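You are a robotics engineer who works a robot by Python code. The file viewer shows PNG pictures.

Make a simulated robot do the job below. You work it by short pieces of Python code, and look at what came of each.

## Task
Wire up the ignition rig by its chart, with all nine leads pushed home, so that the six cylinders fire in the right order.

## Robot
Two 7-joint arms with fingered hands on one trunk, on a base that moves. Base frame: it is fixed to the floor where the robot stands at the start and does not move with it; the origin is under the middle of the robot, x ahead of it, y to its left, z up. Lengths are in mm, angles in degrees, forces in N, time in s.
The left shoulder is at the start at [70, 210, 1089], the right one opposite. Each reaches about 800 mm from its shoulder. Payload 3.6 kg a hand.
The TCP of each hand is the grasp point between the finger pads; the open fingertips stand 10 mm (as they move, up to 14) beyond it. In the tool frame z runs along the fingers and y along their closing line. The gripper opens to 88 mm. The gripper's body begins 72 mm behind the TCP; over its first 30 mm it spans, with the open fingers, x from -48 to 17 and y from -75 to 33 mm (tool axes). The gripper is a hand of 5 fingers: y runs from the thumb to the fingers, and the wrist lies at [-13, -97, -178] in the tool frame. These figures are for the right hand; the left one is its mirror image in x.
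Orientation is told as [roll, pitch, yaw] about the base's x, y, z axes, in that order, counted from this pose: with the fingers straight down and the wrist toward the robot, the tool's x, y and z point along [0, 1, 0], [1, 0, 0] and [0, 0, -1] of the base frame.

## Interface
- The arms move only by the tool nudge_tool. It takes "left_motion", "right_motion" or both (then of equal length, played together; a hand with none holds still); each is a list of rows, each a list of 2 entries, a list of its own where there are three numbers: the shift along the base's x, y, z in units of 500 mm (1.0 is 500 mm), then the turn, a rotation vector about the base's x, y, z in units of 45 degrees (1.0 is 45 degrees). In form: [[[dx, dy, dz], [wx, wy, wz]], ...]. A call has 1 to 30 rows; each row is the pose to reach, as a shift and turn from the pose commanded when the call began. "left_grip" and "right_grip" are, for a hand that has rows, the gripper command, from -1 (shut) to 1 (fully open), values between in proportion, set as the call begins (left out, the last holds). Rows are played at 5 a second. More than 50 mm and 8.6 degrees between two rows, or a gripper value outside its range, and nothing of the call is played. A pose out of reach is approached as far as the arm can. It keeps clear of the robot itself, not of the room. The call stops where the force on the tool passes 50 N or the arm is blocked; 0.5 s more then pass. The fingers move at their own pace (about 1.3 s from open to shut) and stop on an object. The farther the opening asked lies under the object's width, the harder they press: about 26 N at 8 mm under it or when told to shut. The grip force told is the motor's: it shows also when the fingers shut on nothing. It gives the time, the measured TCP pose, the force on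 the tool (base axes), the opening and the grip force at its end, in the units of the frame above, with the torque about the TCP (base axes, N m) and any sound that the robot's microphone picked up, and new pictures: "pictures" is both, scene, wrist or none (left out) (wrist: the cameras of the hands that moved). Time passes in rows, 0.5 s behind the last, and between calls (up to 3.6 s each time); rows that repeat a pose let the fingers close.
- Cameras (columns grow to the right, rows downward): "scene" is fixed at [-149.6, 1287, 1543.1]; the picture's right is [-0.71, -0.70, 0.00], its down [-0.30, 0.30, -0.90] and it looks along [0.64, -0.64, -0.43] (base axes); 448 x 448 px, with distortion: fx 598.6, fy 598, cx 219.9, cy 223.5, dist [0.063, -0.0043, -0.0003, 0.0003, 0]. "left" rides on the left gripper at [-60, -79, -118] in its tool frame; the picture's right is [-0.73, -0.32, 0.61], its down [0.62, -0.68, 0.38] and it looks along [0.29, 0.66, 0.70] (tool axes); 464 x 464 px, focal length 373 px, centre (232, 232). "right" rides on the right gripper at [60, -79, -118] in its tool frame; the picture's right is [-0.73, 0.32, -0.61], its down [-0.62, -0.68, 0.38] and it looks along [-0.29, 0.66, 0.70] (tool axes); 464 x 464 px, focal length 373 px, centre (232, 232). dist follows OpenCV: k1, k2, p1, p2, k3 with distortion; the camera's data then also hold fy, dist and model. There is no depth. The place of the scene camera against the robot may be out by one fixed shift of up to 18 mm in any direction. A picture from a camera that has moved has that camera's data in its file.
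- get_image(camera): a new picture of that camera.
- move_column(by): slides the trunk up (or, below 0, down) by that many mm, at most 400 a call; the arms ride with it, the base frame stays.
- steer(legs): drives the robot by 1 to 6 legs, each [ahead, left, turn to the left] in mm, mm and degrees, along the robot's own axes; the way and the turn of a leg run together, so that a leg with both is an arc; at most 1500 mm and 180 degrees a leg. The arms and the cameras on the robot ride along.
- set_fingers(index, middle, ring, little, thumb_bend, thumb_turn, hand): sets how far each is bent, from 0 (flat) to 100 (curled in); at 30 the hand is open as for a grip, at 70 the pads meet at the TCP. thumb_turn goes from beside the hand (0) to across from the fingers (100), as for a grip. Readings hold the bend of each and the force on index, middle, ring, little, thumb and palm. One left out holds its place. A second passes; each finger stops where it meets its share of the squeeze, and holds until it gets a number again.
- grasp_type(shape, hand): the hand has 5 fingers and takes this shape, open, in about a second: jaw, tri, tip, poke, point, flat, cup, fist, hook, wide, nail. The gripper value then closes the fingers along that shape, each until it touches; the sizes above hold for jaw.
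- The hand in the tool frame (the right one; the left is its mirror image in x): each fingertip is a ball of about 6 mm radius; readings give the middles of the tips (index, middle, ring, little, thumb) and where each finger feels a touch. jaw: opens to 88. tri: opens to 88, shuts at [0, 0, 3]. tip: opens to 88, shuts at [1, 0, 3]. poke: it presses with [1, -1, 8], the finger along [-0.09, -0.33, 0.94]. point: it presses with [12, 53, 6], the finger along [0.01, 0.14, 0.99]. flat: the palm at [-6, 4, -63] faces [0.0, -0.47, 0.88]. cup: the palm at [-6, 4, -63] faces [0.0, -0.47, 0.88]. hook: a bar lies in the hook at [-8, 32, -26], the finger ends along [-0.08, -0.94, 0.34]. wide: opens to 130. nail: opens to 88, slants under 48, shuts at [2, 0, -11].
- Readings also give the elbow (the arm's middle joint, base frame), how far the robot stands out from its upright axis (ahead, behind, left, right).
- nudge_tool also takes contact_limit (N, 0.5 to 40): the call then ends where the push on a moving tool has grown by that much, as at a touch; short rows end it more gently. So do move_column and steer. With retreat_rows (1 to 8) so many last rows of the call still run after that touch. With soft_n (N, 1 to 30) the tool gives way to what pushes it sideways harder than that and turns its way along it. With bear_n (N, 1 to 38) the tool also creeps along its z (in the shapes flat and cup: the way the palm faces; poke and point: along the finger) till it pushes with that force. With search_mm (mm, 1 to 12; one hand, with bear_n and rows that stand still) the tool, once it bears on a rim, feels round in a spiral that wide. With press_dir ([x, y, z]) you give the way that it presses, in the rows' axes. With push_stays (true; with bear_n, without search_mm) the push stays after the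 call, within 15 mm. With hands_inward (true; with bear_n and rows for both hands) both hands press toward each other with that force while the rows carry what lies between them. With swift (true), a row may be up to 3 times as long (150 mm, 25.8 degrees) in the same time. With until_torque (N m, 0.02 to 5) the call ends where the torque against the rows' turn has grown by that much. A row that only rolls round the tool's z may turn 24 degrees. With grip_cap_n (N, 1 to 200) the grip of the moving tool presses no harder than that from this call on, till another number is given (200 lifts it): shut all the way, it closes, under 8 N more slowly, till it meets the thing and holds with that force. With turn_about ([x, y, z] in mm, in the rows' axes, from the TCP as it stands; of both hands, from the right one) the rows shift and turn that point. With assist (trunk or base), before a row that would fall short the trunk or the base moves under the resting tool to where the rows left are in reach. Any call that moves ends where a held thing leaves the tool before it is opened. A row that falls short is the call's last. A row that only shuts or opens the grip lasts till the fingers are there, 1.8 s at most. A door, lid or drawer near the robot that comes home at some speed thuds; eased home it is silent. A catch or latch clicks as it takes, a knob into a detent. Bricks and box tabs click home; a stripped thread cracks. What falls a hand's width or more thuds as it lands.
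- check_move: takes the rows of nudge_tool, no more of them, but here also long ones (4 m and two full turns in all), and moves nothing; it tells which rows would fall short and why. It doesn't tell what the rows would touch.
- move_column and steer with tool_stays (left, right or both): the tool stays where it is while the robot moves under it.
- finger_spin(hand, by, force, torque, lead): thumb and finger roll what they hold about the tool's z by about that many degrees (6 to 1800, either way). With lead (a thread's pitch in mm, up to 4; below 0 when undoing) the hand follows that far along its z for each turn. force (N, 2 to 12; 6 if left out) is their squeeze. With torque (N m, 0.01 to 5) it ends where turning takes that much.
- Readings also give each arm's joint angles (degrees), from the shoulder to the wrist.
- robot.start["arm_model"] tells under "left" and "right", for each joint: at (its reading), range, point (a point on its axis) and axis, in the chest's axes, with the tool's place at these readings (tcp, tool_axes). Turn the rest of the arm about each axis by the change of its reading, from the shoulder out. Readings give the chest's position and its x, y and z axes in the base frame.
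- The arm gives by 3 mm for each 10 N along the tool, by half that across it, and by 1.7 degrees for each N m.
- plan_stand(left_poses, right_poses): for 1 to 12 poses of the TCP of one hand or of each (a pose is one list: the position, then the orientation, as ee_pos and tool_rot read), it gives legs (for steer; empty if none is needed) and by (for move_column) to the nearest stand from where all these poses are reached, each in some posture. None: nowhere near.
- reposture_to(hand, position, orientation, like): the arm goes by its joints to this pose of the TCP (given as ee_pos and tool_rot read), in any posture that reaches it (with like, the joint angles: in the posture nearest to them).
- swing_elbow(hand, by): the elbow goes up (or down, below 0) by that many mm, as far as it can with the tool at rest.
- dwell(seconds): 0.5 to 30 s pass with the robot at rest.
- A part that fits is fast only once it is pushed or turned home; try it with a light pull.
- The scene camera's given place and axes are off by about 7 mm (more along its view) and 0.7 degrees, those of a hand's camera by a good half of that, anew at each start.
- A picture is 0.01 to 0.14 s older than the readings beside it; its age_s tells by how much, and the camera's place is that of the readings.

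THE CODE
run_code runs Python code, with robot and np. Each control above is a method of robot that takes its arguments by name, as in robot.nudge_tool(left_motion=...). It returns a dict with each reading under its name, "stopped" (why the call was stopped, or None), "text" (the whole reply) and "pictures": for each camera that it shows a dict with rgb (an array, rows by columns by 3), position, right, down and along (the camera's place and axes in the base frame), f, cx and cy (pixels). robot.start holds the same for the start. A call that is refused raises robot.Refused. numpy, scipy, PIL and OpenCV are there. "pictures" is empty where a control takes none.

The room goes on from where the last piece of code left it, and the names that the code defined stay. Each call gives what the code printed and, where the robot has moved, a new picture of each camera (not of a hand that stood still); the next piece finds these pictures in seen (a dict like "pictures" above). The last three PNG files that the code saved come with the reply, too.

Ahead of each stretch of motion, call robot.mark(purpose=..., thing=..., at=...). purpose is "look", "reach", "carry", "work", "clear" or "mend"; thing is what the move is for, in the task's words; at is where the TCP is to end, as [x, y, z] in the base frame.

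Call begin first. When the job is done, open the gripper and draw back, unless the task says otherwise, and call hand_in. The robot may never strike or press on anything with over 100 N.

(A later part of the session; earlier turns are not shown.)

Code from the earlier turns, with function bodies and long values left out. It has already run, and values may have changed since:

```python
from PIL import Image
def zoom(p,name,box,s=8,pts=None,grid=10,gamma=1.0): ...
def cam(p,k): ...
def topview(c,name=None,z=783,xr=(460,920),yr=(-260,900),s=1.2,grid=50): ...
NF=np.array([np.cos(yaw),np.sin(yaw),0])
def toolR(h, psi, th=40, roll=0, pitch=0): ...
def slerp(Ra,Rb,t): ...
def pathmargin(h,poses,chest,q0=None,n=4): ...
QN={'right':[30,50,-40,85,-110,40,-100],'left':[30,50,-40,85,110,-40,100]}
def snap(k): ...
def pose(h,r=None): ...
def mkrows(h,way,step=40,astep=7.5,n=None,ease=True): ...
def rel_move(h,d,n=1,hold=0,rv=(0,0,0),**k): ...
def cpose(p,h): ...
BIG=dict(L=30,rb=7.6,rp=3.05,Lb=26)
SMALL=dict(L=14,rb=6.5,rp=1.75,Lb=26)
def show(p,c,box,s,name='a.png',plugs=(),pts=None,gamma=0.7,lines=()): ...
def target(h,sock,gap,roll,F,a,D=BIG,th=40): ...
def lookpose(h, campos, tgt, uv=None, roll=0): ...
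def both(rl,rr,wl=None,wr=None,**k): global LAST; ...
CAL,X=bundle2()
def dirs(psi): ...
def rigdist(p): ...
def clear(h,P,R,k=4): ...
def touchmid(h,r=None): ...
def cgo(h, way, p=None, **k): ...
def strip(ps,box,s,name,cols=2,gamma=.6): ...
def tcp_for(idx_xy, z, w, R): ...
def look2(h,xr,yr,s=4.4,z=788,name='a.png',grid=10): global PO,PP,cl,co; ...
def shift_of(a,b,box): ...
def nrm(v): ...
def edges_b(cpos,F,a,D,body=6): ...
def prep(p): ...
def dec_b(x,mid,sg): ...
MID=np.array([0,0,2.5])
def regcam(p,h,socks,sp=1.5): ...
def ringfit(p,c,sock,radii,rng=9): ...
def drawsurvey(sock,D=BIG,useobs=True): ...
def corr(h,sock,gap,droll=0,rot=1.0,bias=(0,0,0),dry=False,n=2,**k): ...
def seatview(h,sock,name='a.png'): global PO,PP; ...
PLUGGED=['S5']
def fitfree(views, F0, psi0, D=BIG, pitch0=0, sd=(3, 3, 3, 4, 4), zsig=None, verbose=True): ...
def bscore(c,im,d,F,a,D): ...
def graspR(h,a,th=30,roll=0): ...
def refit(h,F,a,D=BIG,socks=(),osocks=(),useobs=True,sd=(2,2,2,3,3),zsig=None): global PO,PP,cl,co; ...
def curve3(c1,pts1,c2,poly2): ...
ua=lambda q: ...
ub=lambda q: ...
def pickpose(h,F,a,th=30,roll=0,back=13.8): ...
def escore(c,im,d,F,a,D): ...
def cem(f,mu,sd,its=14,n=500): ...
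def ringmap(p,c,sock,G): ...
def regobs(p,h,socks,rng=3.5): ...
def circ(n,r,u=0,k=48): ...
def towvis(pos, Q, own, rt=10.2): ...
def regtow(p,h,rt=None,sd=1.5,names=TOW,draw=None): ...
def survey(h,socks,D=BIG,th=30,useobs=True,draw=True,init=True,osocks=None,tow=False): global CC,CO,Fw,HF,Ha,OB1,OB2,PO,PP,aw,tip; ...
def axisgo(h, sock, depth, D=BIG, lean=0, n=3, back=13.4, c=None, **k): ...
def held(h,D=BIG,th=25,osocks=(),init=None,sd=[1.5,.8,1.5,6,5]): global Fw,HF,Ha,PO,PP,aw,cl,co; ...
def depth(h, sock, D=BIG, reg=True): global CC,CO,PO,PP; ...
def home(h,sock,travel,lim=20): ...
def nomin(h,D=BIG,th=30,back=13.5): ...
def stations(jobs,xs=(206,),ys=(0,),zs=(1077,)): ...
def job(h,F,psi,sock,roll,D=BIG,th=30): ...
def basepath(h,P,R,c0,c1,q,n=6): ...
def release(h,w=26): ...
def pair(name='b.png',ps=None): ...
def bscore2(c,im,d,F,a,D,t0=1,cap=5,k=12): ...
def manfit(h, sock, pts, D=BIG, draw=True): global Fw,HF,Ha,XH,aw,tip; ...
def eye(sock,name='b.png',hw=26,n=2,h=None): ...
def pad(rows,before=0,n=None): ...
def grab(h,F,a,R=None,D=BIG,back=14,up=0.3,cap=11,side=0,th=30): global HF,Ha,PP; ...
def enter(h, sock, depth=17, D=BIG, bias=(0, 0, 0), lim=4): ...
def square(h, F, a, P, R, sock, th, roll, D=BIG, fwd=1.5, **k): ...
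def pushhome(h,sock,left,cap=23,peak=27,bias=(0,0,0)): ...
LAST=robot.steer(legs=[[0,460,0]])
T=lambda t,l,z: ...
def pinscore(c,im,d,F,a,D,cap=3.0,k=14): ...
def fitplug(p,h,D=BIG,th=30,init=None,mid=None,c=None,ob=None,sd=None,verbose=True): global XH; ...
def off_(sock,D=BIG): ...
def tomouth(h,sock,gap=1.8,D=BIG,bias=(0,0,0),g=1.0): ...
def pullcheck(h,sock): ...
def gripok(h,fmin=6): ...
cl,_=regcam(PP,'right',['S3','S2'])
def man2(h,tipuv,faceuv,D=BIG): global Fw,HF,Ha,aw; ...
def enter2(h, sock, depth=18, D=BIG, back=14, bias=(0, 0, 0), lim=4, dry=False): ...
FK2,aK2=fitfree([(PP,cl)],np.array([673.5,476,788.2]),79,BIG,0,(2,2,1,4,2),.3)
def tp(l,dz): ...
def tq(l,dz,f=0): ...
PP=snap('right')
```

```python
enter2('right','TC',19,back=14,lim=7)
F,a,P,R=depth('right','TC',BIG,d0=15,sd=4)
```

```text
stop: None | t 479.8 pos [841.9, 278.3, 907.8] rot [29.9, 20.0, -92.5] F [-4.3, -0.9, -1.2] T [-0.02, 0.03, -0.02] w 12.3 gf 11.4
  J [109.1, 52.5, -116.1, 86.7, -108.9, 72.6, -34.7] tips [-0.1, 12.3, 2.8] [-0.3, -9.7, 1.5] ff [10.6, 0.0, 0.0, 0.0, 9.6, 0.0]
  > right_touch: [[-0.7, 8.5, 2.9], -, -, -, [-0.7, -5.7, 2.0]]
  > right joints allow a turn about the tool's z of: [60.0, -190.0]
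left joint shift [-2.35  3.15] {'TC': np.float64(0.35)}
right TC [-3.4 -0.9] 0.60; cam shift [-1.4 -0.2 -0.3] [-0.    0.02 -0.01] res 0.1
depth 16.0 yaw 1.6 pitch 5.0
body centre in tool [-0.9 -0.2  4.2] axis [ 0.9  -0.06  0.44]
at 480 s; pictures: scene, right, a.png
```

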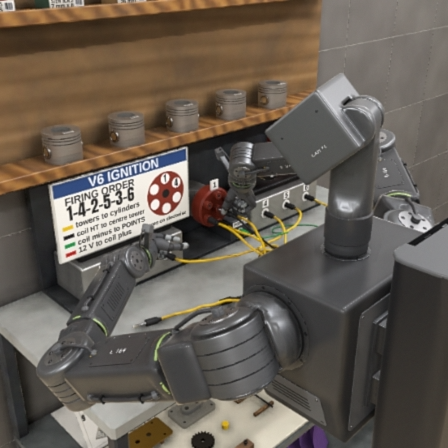

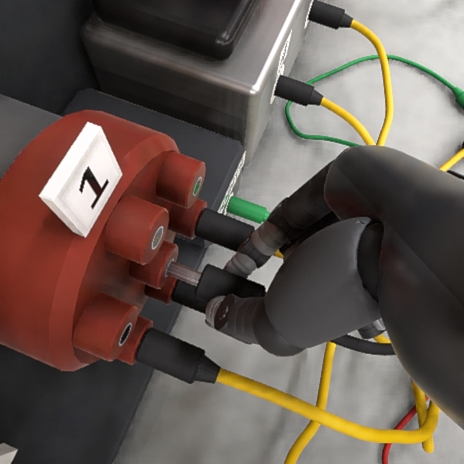

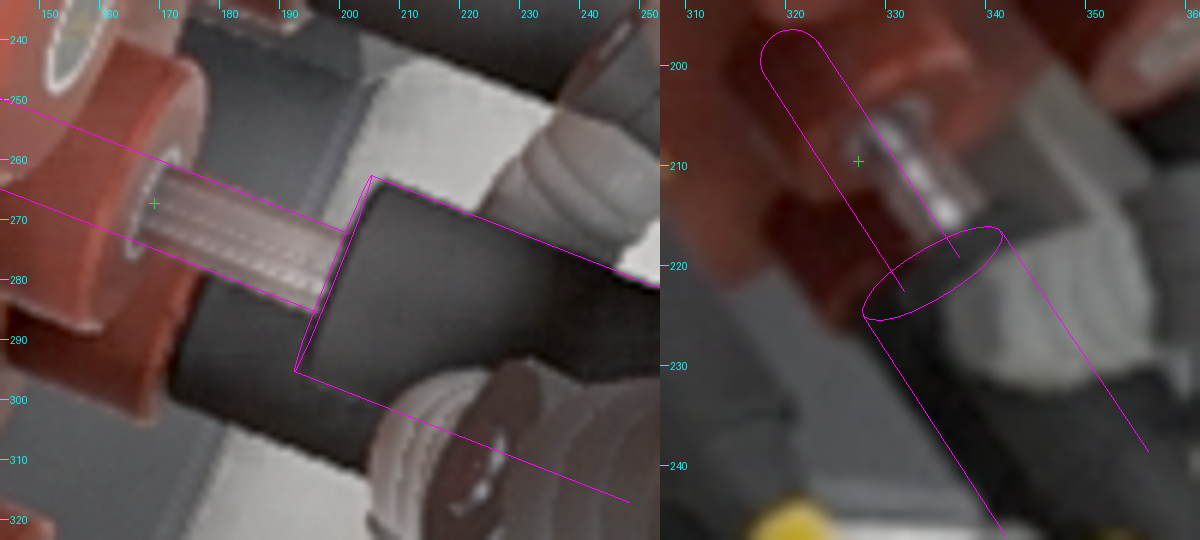

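```python
ok=pushhome('right','TC',13.5,cap=23,bias=(0,0,-.3));print(ok)
```

```text
stop: None | t 481.8 pos [860.9, 276.8, 907.9] rot [29.6, 20.0, -92.8] F [-16.5, 0.7, 0.0] T [0.02, 0.1, -0.12] w 10.6 gf 22.7
  J [107.4, 48.9, -115.2, 79.7, -107.1, 71.6, -37.8] tips [-0.1, 12.3, 2.8] [-4.3, -9.0, 0.5] ff [21.8, 0.1, 0.0, 0.0, 21.9, 0.0]
  > right_touch: [[0.2, 8.7, 3.8], -, -, -, [-3.3, -6.1, 1.3]]
  > right joints allow a turn about the tool's z of: [50.0, -190.0]
  > heard: snap
True
at 482 s; pictures: scene, right, a.png
```

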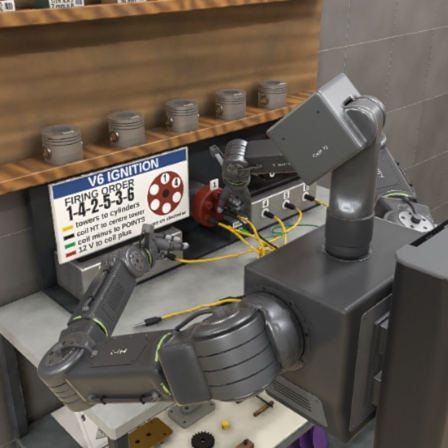

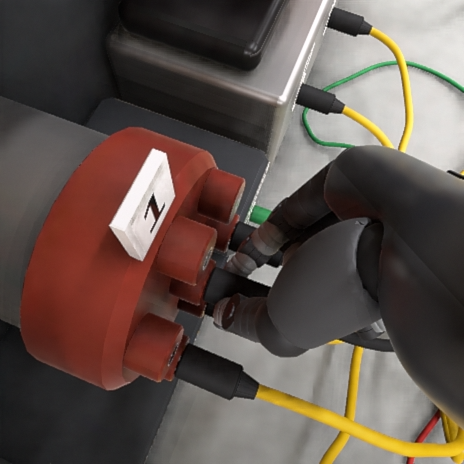

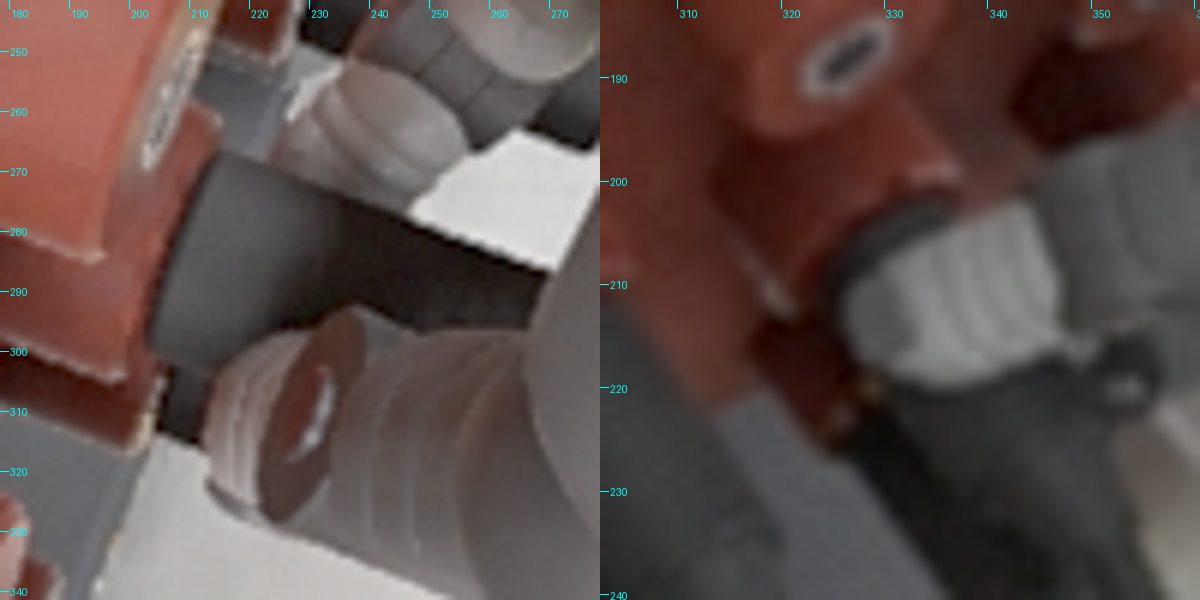

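```python
pullcheck('right','TC')
PLUGGED.append('TC')
jobs=[job('right',(635,15,788.2),100,'T6',25),job('right',(700,15,786.9),135,'MI',35,SMALL)]
for roll in (25,35,45):
    Pt,Rt=target('right','HT',12,roll,*nomin('right'),BIG,30);print(roll,clear('right',Pt+NF*45,Rt))
Pt,Rt=target('right','HT',12,35,*nomin('right'),BIG,30)
jobs.append(('right',[(Pt-NF*60,Rt),(Pt,Rt),(Pt+NF*45,Rt)]))
stations(jobs,xs=(212,),ys=(100,140,175,210,250),zs=(1075,1130))
for cp in ([740,420,1040],[720,400,1030]):
    Pq,Rq=lookpose('left',np.array(cp,float),X['HT']-NF*10,roll=5);print(Pq.round(),clear('left',Pq,Rq,3),[(round(m),q.tolist()) for m,q in pathmargin('left',[(Pq,Rq)],np.array([212,175,1075.]),q0=LAST['left_joint angles'])])
```

```text
pull 6.9 N False [855.0, 279.1, 908.1] []
T6 25 [(8, 'pip2', 'plugTC'), (9, 'pip1', 'tow'), (12, 'pip3', 'plugTC'), (15, 'pip4', 'plugTC')]
MI 35 [(9, 'pip1', 'coil'), (21, 'k1', 'coil'), (22, 'pip2', 'coil'), (29, 'th2', 'coil')]
25 [(8, 'pip1', 'coil'), (19, 'th2', 'coil'), (22, 'pip2', 'coil'), (23, 'k1', 'coil')]
35 [(8, 'pip1', 'coil'), (19, 'th2', 'coil'), (22, 'pip2', 'coil'), (24, 'k1', 'coil')]
45 [(9, 'pip1', 'coil'), (19, 'th2', 'coil'), (22, 'pip2', 'coil'), (25, 'k1', 'coil')]
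(-1, 212, 250, 1130, [5.0, -1.0, 9.0])
(-1, 212, 250, 1075, [2.0, -1.0, 8.0])
(-1, 212, 210, 1130, [1.0, -1.0, 10.0])
(-1, 212, 210, 1075, [0.0, -1.0, 9.0])
(-1, 212, 175, 1130, [-1.0, -1.0, 11.0])
(-1, 212, 175, 1075, [-1.0, -1.0, 10.0])
(-1, 212, 140, 1130, [-1.0, -1.0, 12.0])
(-1, 212, 140, 1075, [-1.0, -1.0, 11.0])
[781. 297. 956.] [(33, 'pip4', 'plugT3'), (39, 'k4', 'plugT3'), (41, 'k3', 'tow')] [(24, [43.0, 40.0, -31.0, 83.0, 118.0, -57.0, 22.0])]
[770. 279. 949.] [(23, 'k4', 'plugT3'), (24, 'pip4', 'plugT3'), (25, 'pip3', 'plugTC')] [(33, [39.0, 41.0, -31.0, 91.0, 114.0, -48.0, 27.0])]
at 483 s; pictures: scene, right
```

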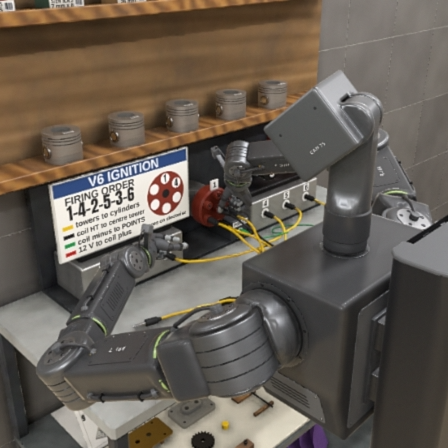

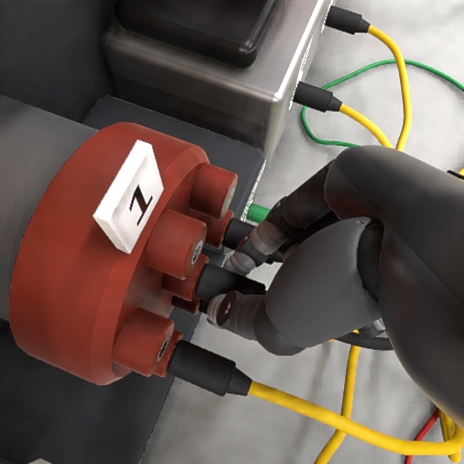

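```python
print(QN)
def showjob(h,ps,chest,q0s):
    best=None
    for q0 in q0s:
        o=pathmargin(h,ps,np.array(chest,float),q0=q0,n=4);m=min(m for m,q in o)
        if best is None or m>best[0]: best=(m,o)
    print(chest,[(round(m),q.astype(int).tolist()) for m,q in best[1]])
q0s=[QN['right'],[89,64,-116,123,-154,43,-61],[95,10,-119,99,-144,55,-38],[60,50,-70,100,-130,40,-100]]
for nm,jb in zip(('T6','MI','HT'),jobs):
    print(nm)
    for ch in ([212,175,1075],[212,260,1075],[212,340,1075],[212,260,1150]): showjob(*jb,ch,q0s)
```

```text
{'right': [30, 50, -40, 85, -110, 40, -100], 'left': [30, 50, -40, 85, 110, -40, 100]}
T6
[212, 175, 1075] [(17, [30, 72, -52, 127, -123, 38, -125]), (0, [107, -23, -120, 44, -81, 81, -8]), (-1, [99, -23, -110, 32, -94, 81, -17])]
[212, 260, 1075] [(21, [51, 85, -76, 120, -94, 24, -151]), (5, [114, -7, -122, 69, -82, 76, -2]), (3, [107, -10, -119, 52, -85, 78, -12])]
[212, 340, 1075] [(-1, [124, 93, -147, 113, -77, 29, -172]), (8, [117, 7, -124, 83, -87, 73, -1]), (7, [111, 4, -122, 69, -87, 74, -10])]
[212, 260, 1150] [(23, [80, 77, -120, 111, -99, 8, -149]), (7, [103, -6, -121, 68, -92, 74, 3]), (6, [97, -10, -117, 51, -95, 75, -9])]
MI
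[212, 175, 1075] [(-1, [27, 69, -41, 101, -84, 51, -172]), (10, [120, 21, -118, 88, -85, 71, -7]), (10, [117, 19, -118, 79, -84, 71, -12])]
[212, 260, 1075] [(-1, [-5, 51, 11, 95, -99, 81, -172]), (9, [120, 35, -117, 93, -90, 72, -14]), (10, [117, 32, -117, 85, -88, 71, -19])]
[212, 340, 1075] [(-1, [25, 59, -17, 95, -95, 81, -172]), (8, [118, 46, -115, 94, -93, 73, -23]), (9, [116, 42, -115, 85, -91, 72, -28])]
[212, 260, 1150] [(-1, [72, 68, -99, 99, -89, 32, -172]), (12, [108, 37, -114, 95, -101, 69, -8]), (13, [107, 33, -114, 87, -98, 68, -14])]
HT
[212, 175, 1075] [(11, [123, 31, -120, 111, -92, 70, 7]), (11, [118, 27, -118, 96, -91, 70, -3]), (12, [114, 24, -117, 83, -90, 69, -11])]
[212, 260, 1075] [(8, [122, 47, -119, 115, -97, 73, -3]), (10, [117, 41, -117, 100, -95, 71, -12]), (11, [113, 36, -115, 87, -93, 70, -19])]
[212, 340, 1075] [(5, [119, 61, -114, 114, -100, 76, -16]), (9, [115, 53, -114, 99, -97, 72, -23]), (11, [111, 46, -112, 86, -95, 70, -29])]
[212, 260, 1150] [(10, [108, 48, -116, 116, -109, 71, 2]), (13, [105, 42, -114, 101, -106, 68, -7]), (14, [102, 37, -112, 88, -103, 67, -15])]
at 483 s; pictures: none, as the robot has not moved
```

```python
chest=np.array(LAST['chest position'])
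Pk,Rk=pickpose('right',FK2,aK2,30);Ph=Pk-aK2*26+[0,0,34]
P,R=pose('right')
Pq,Rq=lookpose('left',np.array([735,425,1045.]),X['HT']-NF*10,roll=5);Pq=Pq+[0,388,0]
robot.mark(purpose='clear',thing='black plug in the centre tower',at=(P-R[:,2]*32-NF*10).round().tolist())
release('right',21)
P,R=pose('right')
wr=[(P-R[:,2]*30-NF*10,R),(np.array([770,300,950.]),toolR('right',14,30,18)),(np.array([695,385,890.]),toolR('right',56,30,6)),(Ph,Rk)]
print([(round(m),q.tolist()) for m,q in pathmargin('right',[(P,R)]+wr,chest,q0=LAST['right_joint angles'])])
robot.mark(purpose='reach',thing='second plug of the black lead',at=Ph.round().tolist())
rr=mkrows('right',wr,step=30,astep=7.5);rl=mkrows('left',[(Pq,Rq)],step=28)
both(rl,rr,wr=26)
F,a=refit('right',FK2,aK2,useobs=False,sd=(3,3,1,5,2),zsig=.3)
_=topview(cl,'b.png',z=788,xr=(620,740),yr=(390,550),s=6,grid=10)
```

```text
[(9, [107.0, 50.0, -114.0, 83.0, -109.0, 72.0, -36.0]), (6, [112.0, 55.0, -116.0, 90.0, -108.0, 75.0, -36.0]), (4, [115.0, 66.0, -112.0, 108.0, -111.0, 77.0, -45.0]), (13, [84.0, 78.0, -89.0, 131.0, -129.0, 63.0, -72.0]), (11, [50.0, 76.0, -69.0, 133.0, -143.0, 48.0, -86.0])]
stop: None | t 488.4 pos [775.0, 692.4, 960.8] rot [-78.5, 2.0, -17.1] F [-0.4, 0.1, -0.2] T [-0.01, 0.01, -0.04] w 28.2 gf 0.0
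  J [51.7, 40.0, -46.6, 90.0, 116.9, -42.5, 29.5] tips [-0.2, 19.5, 3.3] [0.0, -19.7, 2.4] ff [0.0, 0.0, 0.0, 0.0, 0.1, 0.1]
  > left joints allow a turn about the tool's z of: [70.0, -90.0]
  > right joints allow a turn about the tool's z of: [360.0, -60.0]
stop: None | t 488.4 pos [665.7, 436.5, 825.6] rot [30.1, -0.1, -12.2] F [0.1, -0.2, -0.7] T [0.03, -0.01, 0.02] w 27.3 gf 0.1
  J [99.3, 75.5, -121.4, 132.8, -146.3, 40.7, -73.6] tips [0.3, 19.2, 3.2] [0.5, -20.3, 1.8] ff [0.1, 0.1, 0.0, 0.0, 0.0, 0.0]
  > left joints allow a turn about the tool's z of: [70.0, -90.0]
  > right joints allow a turn about the tool's z of: [360.0, -60.0]
plug at [678.2 465.9 788.2  79.1   0.2] score 113.0
body centre in tool [-3.8  6.4 40. ] axis [ 0.87 -0.02  0.5 ]
at 488 s; pictures: scene, right, left, a.png, b.png
```

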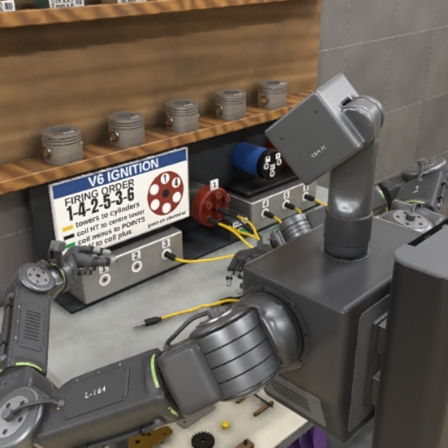

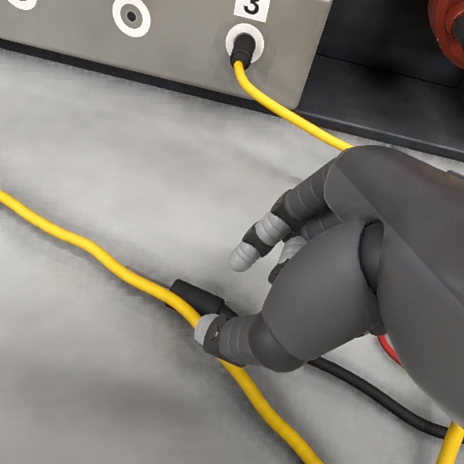

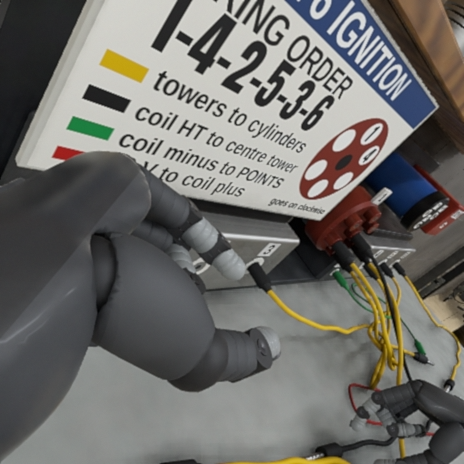

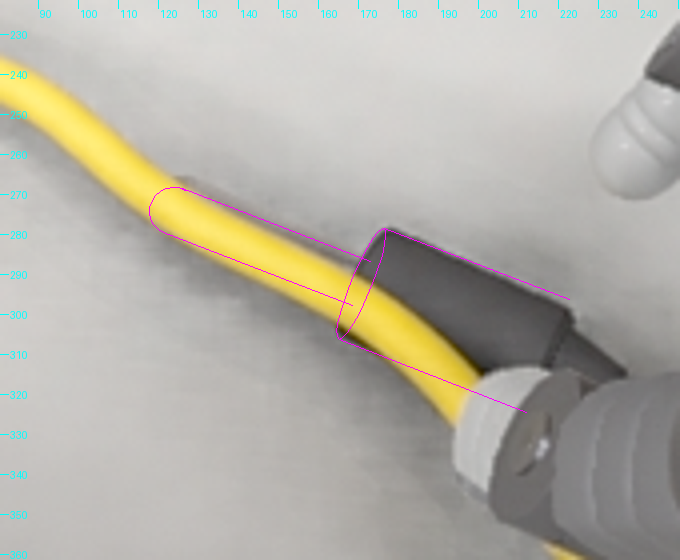

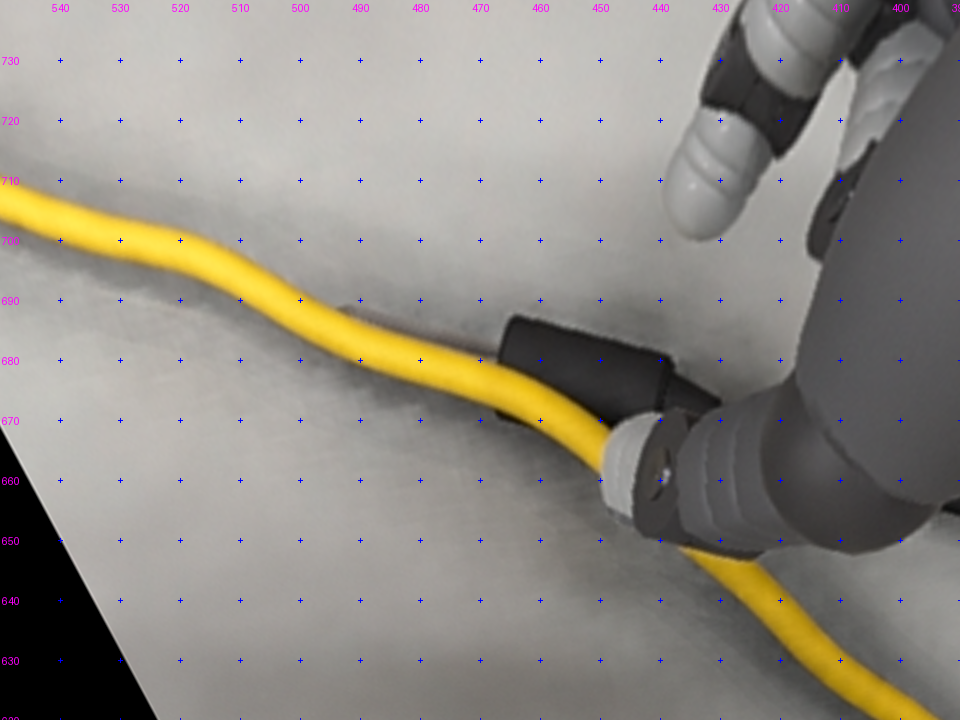

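```python
FK2=np.array([678.6,466,788.2]);aK2=dirs(78)[0];u=-dirs(78)[1];Rk=toolR('right',78,30)
def tk(b,l,z): 
    p=FK2-aK2*b+u*l-Rk@(MID+[0,-.6,0]);p[2]=z;return p
robot.mark(purpose='reach',thing='second plug of the black lead',at=tk(14.5,3,791.5).round().tolist())
cgo('right',[(tk(47,6,806),Rk),(tk(47,6,797),Rk)],p=PP,step=14,quiet=True)
cgo('right',[(tk(45,6,792.2),Rk),(tk(32,5,791.8),Rk),(tk(14,3,791.8),Rk)],step=5,contact_limit=4)
F,a=refit('right',FK2,aK2,useobs=False,sd=(3,3,1,5,2),zsig=.4)
```

```text
stop: None | t 491.8 pos [680.2, 450.0, 792.0] rot [30.1, 0.0, -12.2] F [0.5, -0.5, -0.3] T [0.0, 0.01, 0.03] w 27.3 gf 0.1
  J [91.3, 69.9, -119.0, 127.8, -154.4, 39.4, -66.6] tips [0.3, 19.2, 3.2] [0.5, -20.3, 1.8] ff [0.0, 0.0, 0.1, 0.0, 0.0, 0.1]
  > right joints allow a turn about the tool's z of: [360.0, -100.0]
plug at [680.  465.1 788.1  73.7  -1.9] score 111.2
body centre in tool [ 0.7 -5.8  4.3] axis [0.84 0.07 0.53]
at 492 s; pictures: scene, right, a.png
```

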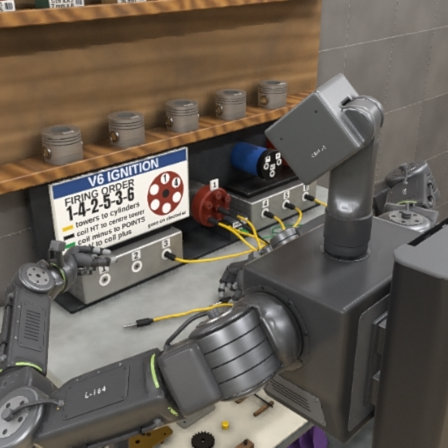

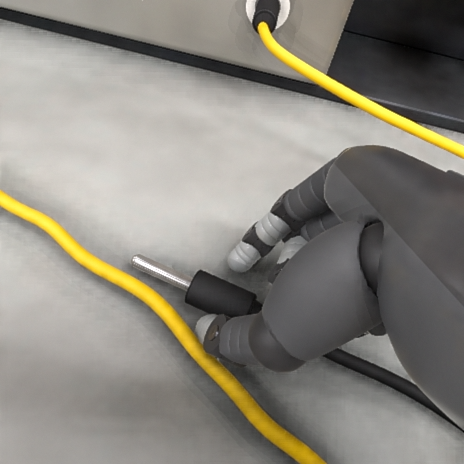

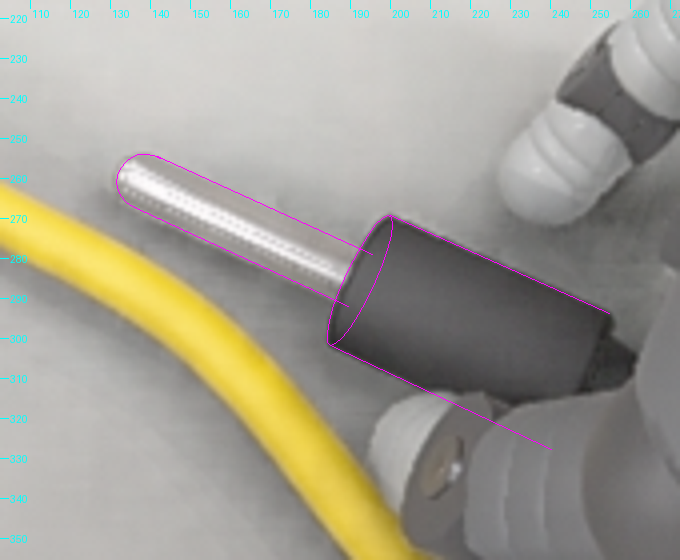

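```python
P,R=cpose(PP,'right');print(P)
rel_move('right',R[:,1]*-4.2+[0,0,-1.0],n=1,hold=4,w=0,grip_cap_n=11,rv=(0,0,-3))
PP=snap('right');HF,Ha=fitplug(PP,'right',BIG,th=30,init=[15,-.6,0,30,0],sd=[1.5,.8,1.5,3,4])
P,R=cpose(PP,'right');c=cam(PP,'right');q=c.proj(P+R@HF);_=show(PP,c,(q[0]-85,q[1]-70,q[0]+85,q[1]+70),4,'a.png',plugs=[(P+R@HF,R@Ha,BIG)])
PO=snap('left');zoom(PO,'b.png',(310,230,464,464),5,gamma=.7)
```

```text
[681.30895747 448.30948683 791.87448665]
stop: None | t 493.3 pos [673.6, 451.0, 791.6] rot [30.1, 0.1, -14.9] F [0.7, -0.7, 0.3] T [-0.02, -0.01, 0.0] w 6.3 gf 11.3
  J [89.8, 69.8, -118.0, 129.6, -156.9, 43.2, -62.7] tips [1.1, 8.9, 3.3] [0.6, -12.7, 3.3] ff [11.3, 0.0, 0.0, 0.0, 11.1, 0.0]
  > right_touch: [[-0.4, 5.4, 4.2], -, -, -, [-0.5, -9.6, 3.2]]
  > right joints allow a turn about the tool's z of: [360.0, -100.0]
plug fit [behind,dy,dn,tilt,yaw] [15.9 -2.8  2.9 31.9 -2.6] score [96.8]
at 493 s; pictures: scene, right, a.png, b.png
```

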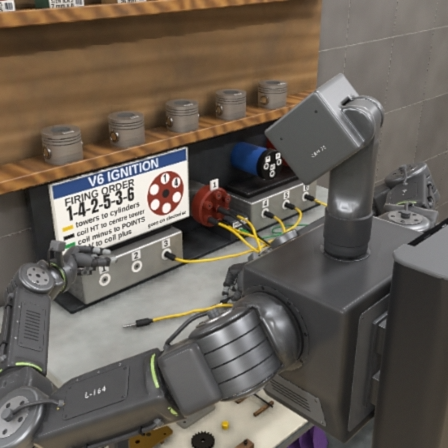

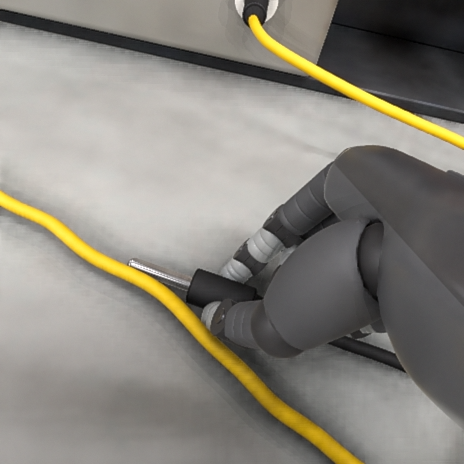

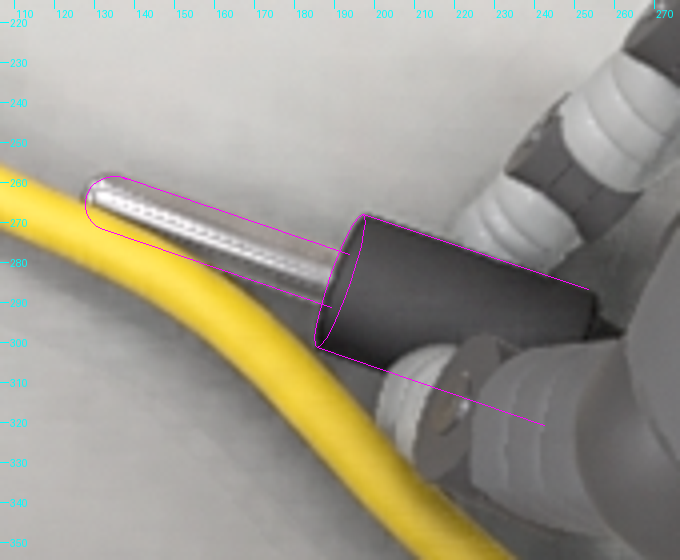

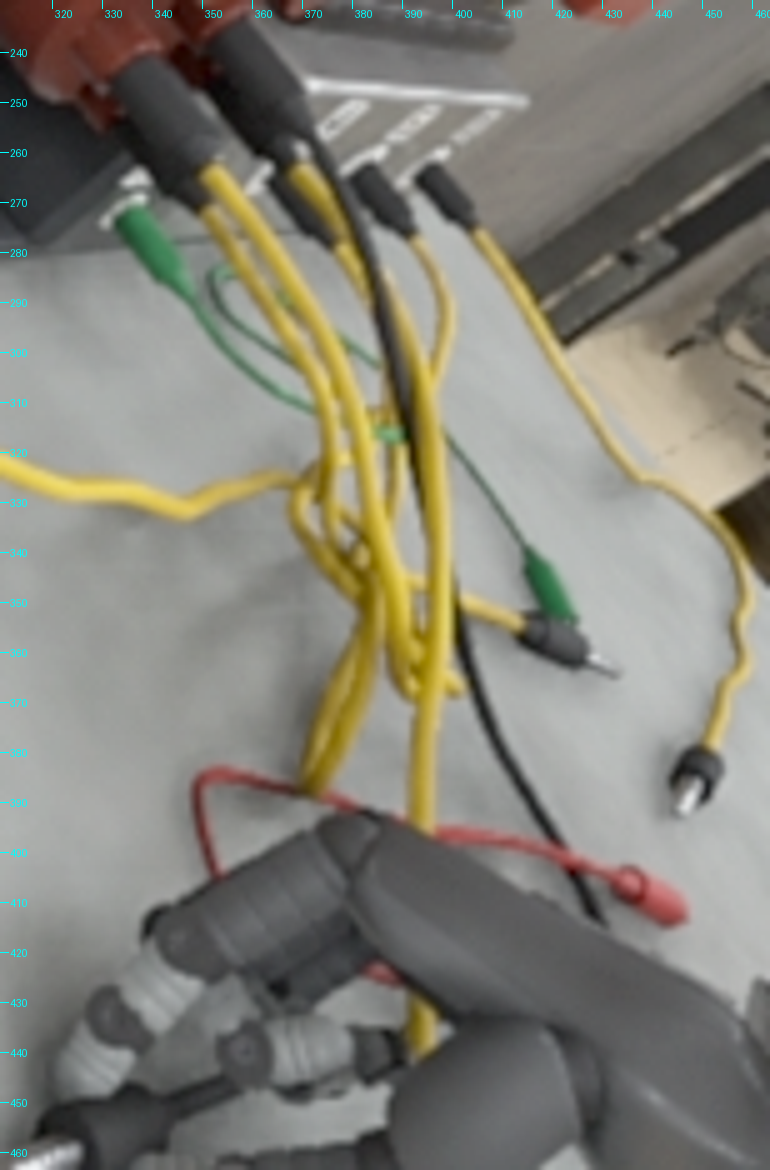

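```python
ps=snap('scene');cs=cam(ps,'scene');co=cam(PO,'left')
a1=topview(cs,None,z=788,xr=(600,840),yr=(380,720),s=3,grid=20);a2=topview(co,None,z=788,xr=(600,840),yr=(380,720),s=3,grid=20)
W=Image.new('RGB',(a1.width,a1.height*2));W.paste(a1,(0,0));W.paste(a2,(0,a1.height));W.save('a.png')
```

```text
at 493 s; pictures: a.png
```

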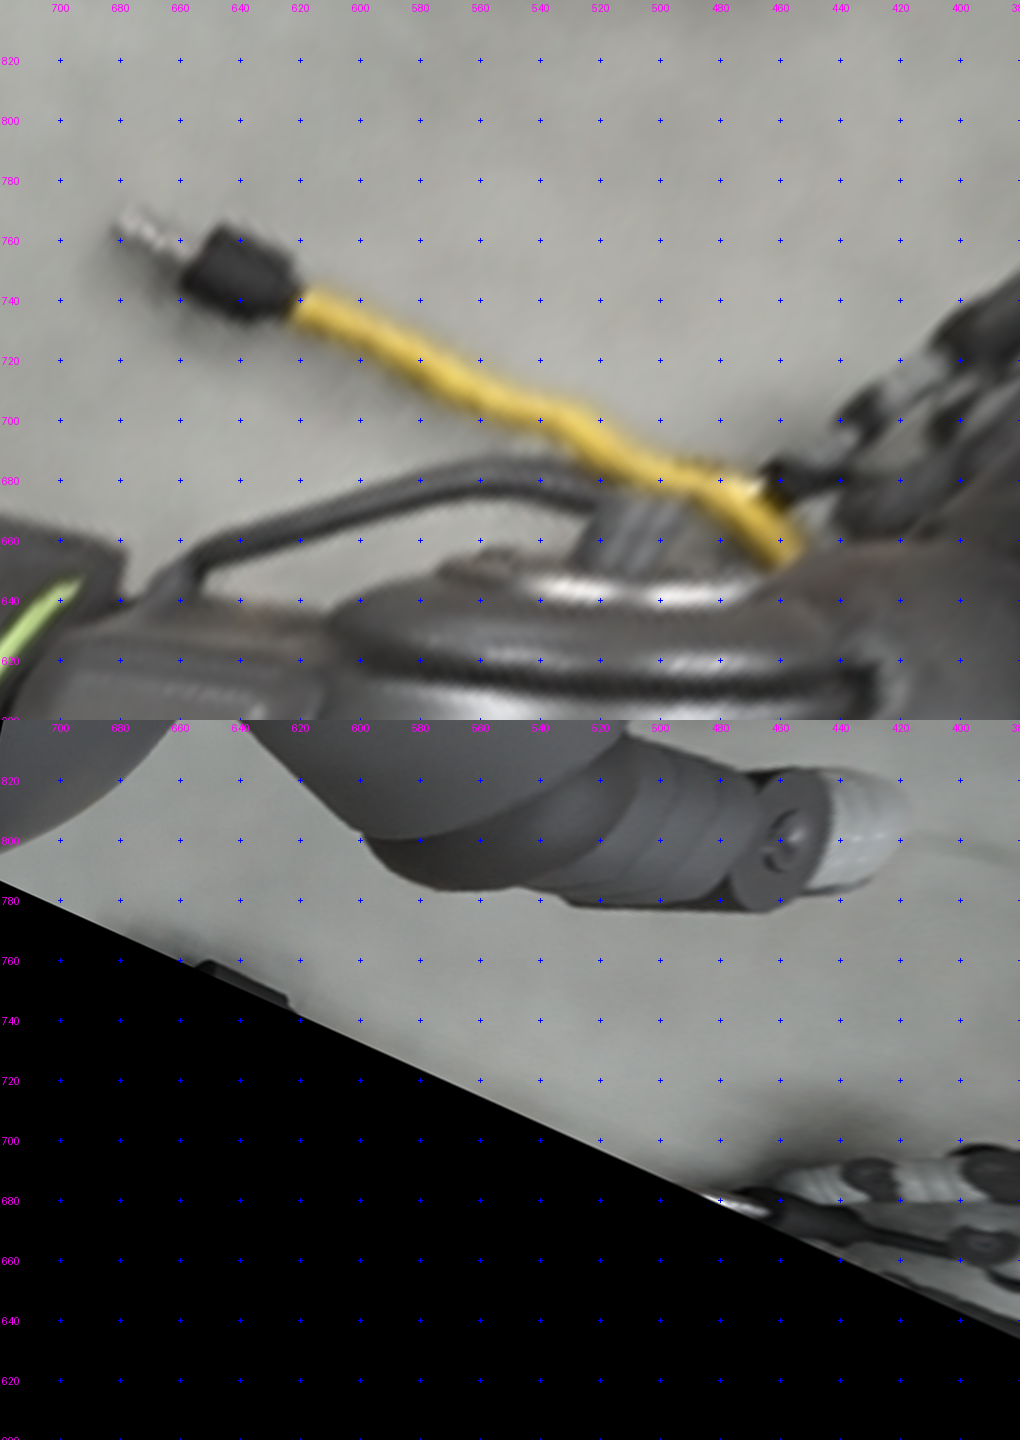

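```python
chest=np.array(LAST['chest position'])
FB1=np.array([754,653,788.2]);aB1=dirs(65)[0]
Pk,Rk=pickpose('left',FB1-aB1*26,-aB1,30,back=13)
Pl,Rl=pose('left')
wl=[(np.array([757,668,870.]),slerp(Rl,Rk,.7)),(Pk+aB1*8+[0,0,26],Rk)]
print([(round(m),q.tolist()) for m,q in pathmargin('left',[(Pl,Rl)]+wl+[(Pk,Rk),(np.array([765,730,900.]),toolR('left',-100,30)),(np.array([800,735,791.]),toolR('left',-102,30))],chest,q0=LAST['left_joint angles'])])
robot.mark(purpose='reach',thing='free plug of the yellow lead from tower 2, to lift its cord off the black lead',at=wl[-1][0].round().tolist())
P,R=pose('right')
rr=pad(mkrows('right',[(P+[2,-3,25],R),(P+[-5,-35,125],R)],step=25),2);rl=mkrows('left',wl,step=24)
print(len(rr),len(rl))
both(rl,rr,wr=26)
F,a=refit('left',FB1,aB1,useobs=False,sd=(4,4,1,6,2),zsig=.3)
```

```text
[(32, [46.0, 35.0, -36.0, 90.0, 109.0, -49.0, 32.0]), (32, [57.0, 39.0, -59.0, 95.0, 86.0, -49.0, 34.0]), (34, [63.0, 36.0, -72.0, 95.0, 72.0, -47.0, 40.0]), (36, [60.0, 35.0, -73.0, 94.0, 69.0, -45.0, 40.0]), (30, [74.0, 49.0, -74.0, 105.0, 72.0, -51.0, 57.0]), (39, [61.0, 42.0, -71.0, 89.0, 71.0, -42.0, 41.0])]
9 8
stop: None | t 495.7 pos [752.4, 650.3, 817.8] rot [-29.8, 0.0, -25.4] F [-0.7, -1.1, -0.1] T [0.02, -0.01, 0.0] w 28.2 gf 0.0
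  J [63.0, 35.4, -71.8, 95.2, 71.7, -47.4, 39.2] tips [-0.2, 19.5, 3.3] [0.0, -19.7, 2.4] ff [0.0, 0.0, 0.1, 0.2, 0.0, 0.0]
  > left joints allow a turn about the tool's z of: [80.0, -120.0]
  > right joints allow a turn about the tool's z of: [130.0, -30.0]
stop: None | t 495.7 pos [671.0, 415.3, 915.9] rot [30.1, 0.1, -14.9] F [0.3, 0.1, -0.1] T [0.0, 0.01, 0.0] w 27.8 gf 0.1
  J [107.9, 81.8, -110.7, 134.8, -122.2, 49.8, -89.2] tips [0.1, 18.6, 3.5] [0.5, -19.8, 1.8] ff [0.0, 0.0, 0.1, 0.1, 0.0, 0.0]
  > left joints allow a turn about the tool's z of: [80.0, -120.0]
  > right joints allow a turn about the tool's z of: [130.0, -30.0]
plug at [745.5 660.  788.2  69.1  -0.1] score 50.8
body centre in tool [  9.7 -10.   29.2] axis [ 0.86 -0.08 -0.5 ]
at 496 s; pictures: scene, right, left, a.png
```

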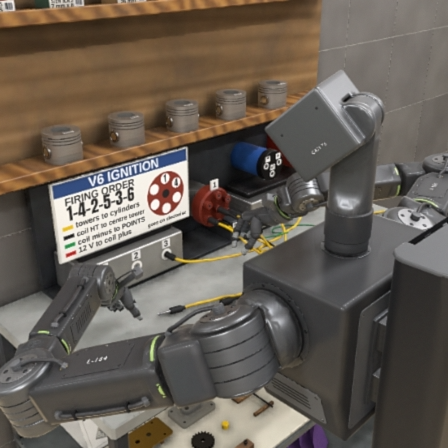

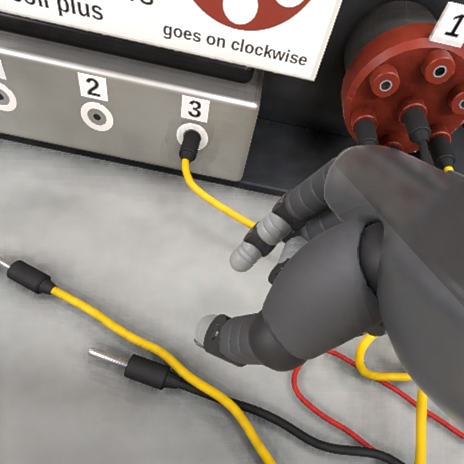

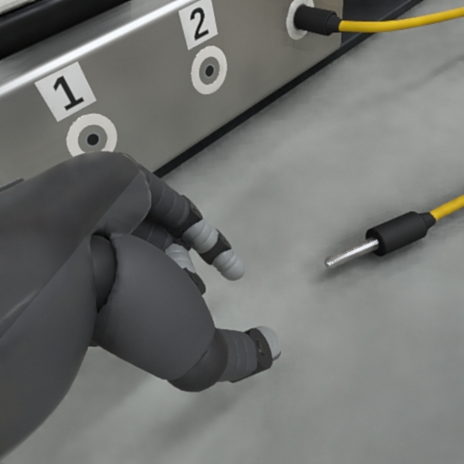

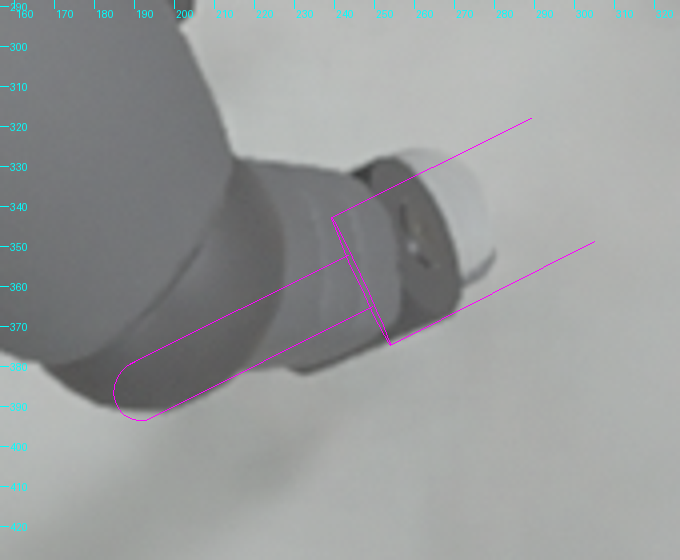

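```python
PR=snap('right');cr=cam(PR,'right')
_=topview(cr,'a.png',z=786,xr=(580,800),yr=(280,620),s=4,grid=20)
F,a=refit('left',np.array([735,572,788.2]),dirs(62)[0],useobs=False,sd=(8,10,1,6,2),zsig=.3);Image.open('a.png').save('b.png')
_=topview(cr,'a.png',z=786,xr=(580,800),yr=(280,620),s=4,grid=20)
```

```text
plug at [737.6 570.1 788.2  67.8   0.3] score 113.4
body centre in tool [-63.5  21.2  71.4] axis [ 0.86 -0.05 -0.5 ]
at 496 s; pictures: b.png, a.png
```

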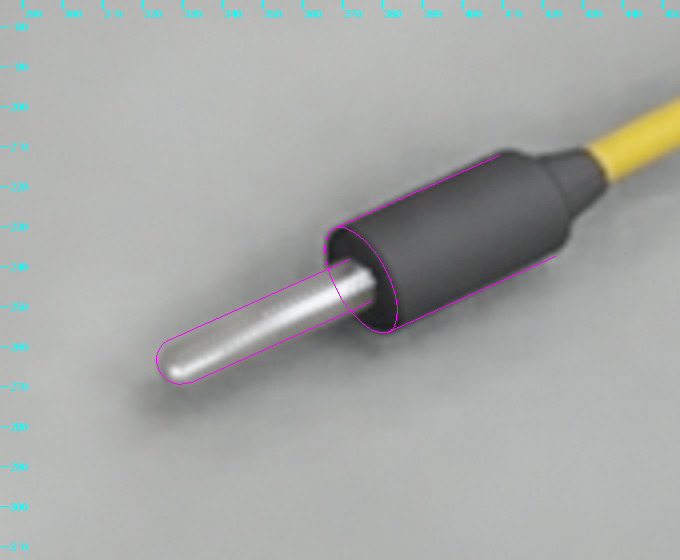

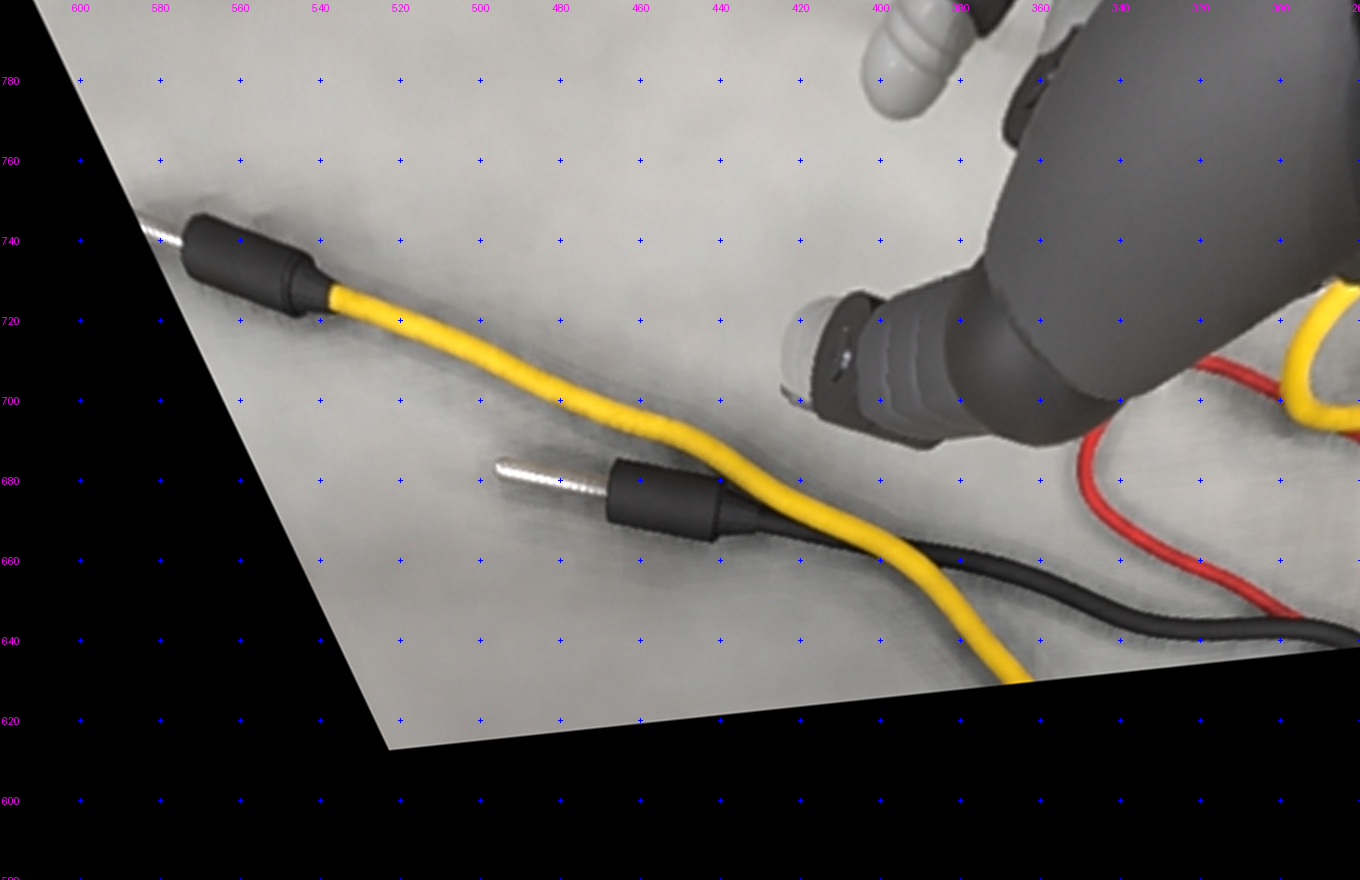

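```python
FB1,aB1=F.copy(),a.copy();aB1[2]=0
Rk=graspR('left',-aB1,30);Pk=FB1-aB1*13-Rk@(MID+[0,-.6,0]);Pk[2]=788.3
robot.mark(purpose='reach',thing='free plug of the yellow lead from tower 2',at=(Pk+[0,0,3]).round().tolist())
cgo('left',[(Pk+aB1*14+[0,0,22],Rk),(Pk+[0,0,10],Rk)],p=PP,step=22,quiet=True)
F,a=refit('left',FB1,aB1,useobs=False,sd=(2,2,1,3,2),zsig=.3)
```

```text
plug at [733.1 557.9 788.2  68.4   0. ] score 64.3
body centre in tool [-7.8  0.9 17.6] axis [ 0.86 -0.01 -0.5 ]
at 498 s; pictures: scene, left, a.png
```

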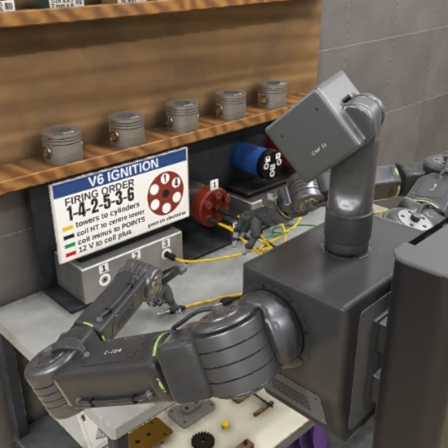

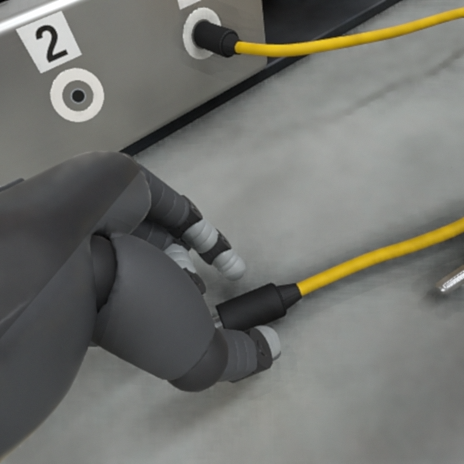

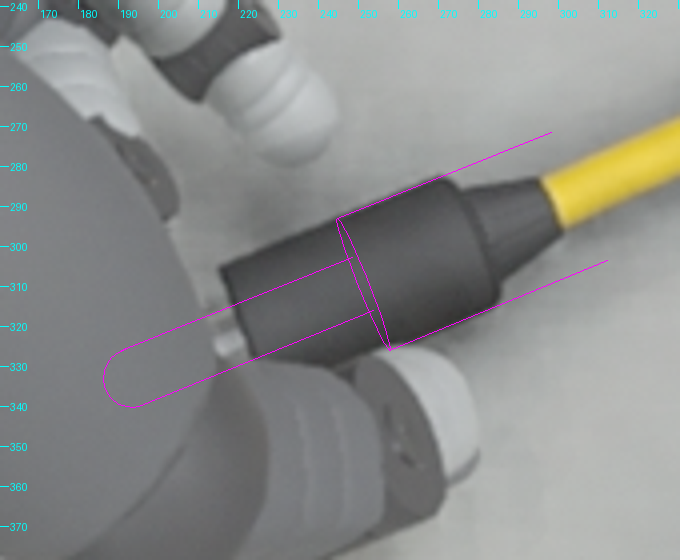

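```python
Pk=np.array([733.1,557.9,788.2])-Rk@(MID+[0,-.6,0]);Pk[2]=788.3
cgo('left',[(Pk,Rk)],p=PP,step=6,contact_limit=2.5,quiet=True);z=LAST['left_ee_pos'][2];print(LAST['stopped'],z)
rel_move('left',[0,0,.6 if LAST['stopped'] else max(.6,790.8-z)],n=1,hold=3,w=0,grip_cap_n=11)
PP=snap('left');zoom(PP,'a.png',(170,230,330,370),4)
```

```text
stopped in row 3 (left hand): the force on the tool changed by as much as was asked; the commanded pose now lies on the row's line, as far along as the tool got 789.4
stop: None | t 500.2 pos [736.6, 558.0, 789.5] rot [-29.9, 0.3, -22.2] F [0.2, 0.4, -0.2] T [0.02, 0.01, -0.02] w 14.1 gf 4.8
  J [61.1, 22.5, -75.5, 92.7, 53.9, -48.3, 57.4] tips [-0.2, 12.7, 3.1] [0.0, -11.4, 1.7] ff [3.6, 0.0, 0.0, 0.0, 3.6, 0.1]
  > left_touch: [[0.0, 7.8, 3.2], -, -, -, [0.7, -7.0, 1.6]]
  > left joints allow a turn about the tool's z of: [90.0, -110.0]
at 500 s; pictures: scene, left, a.png
```

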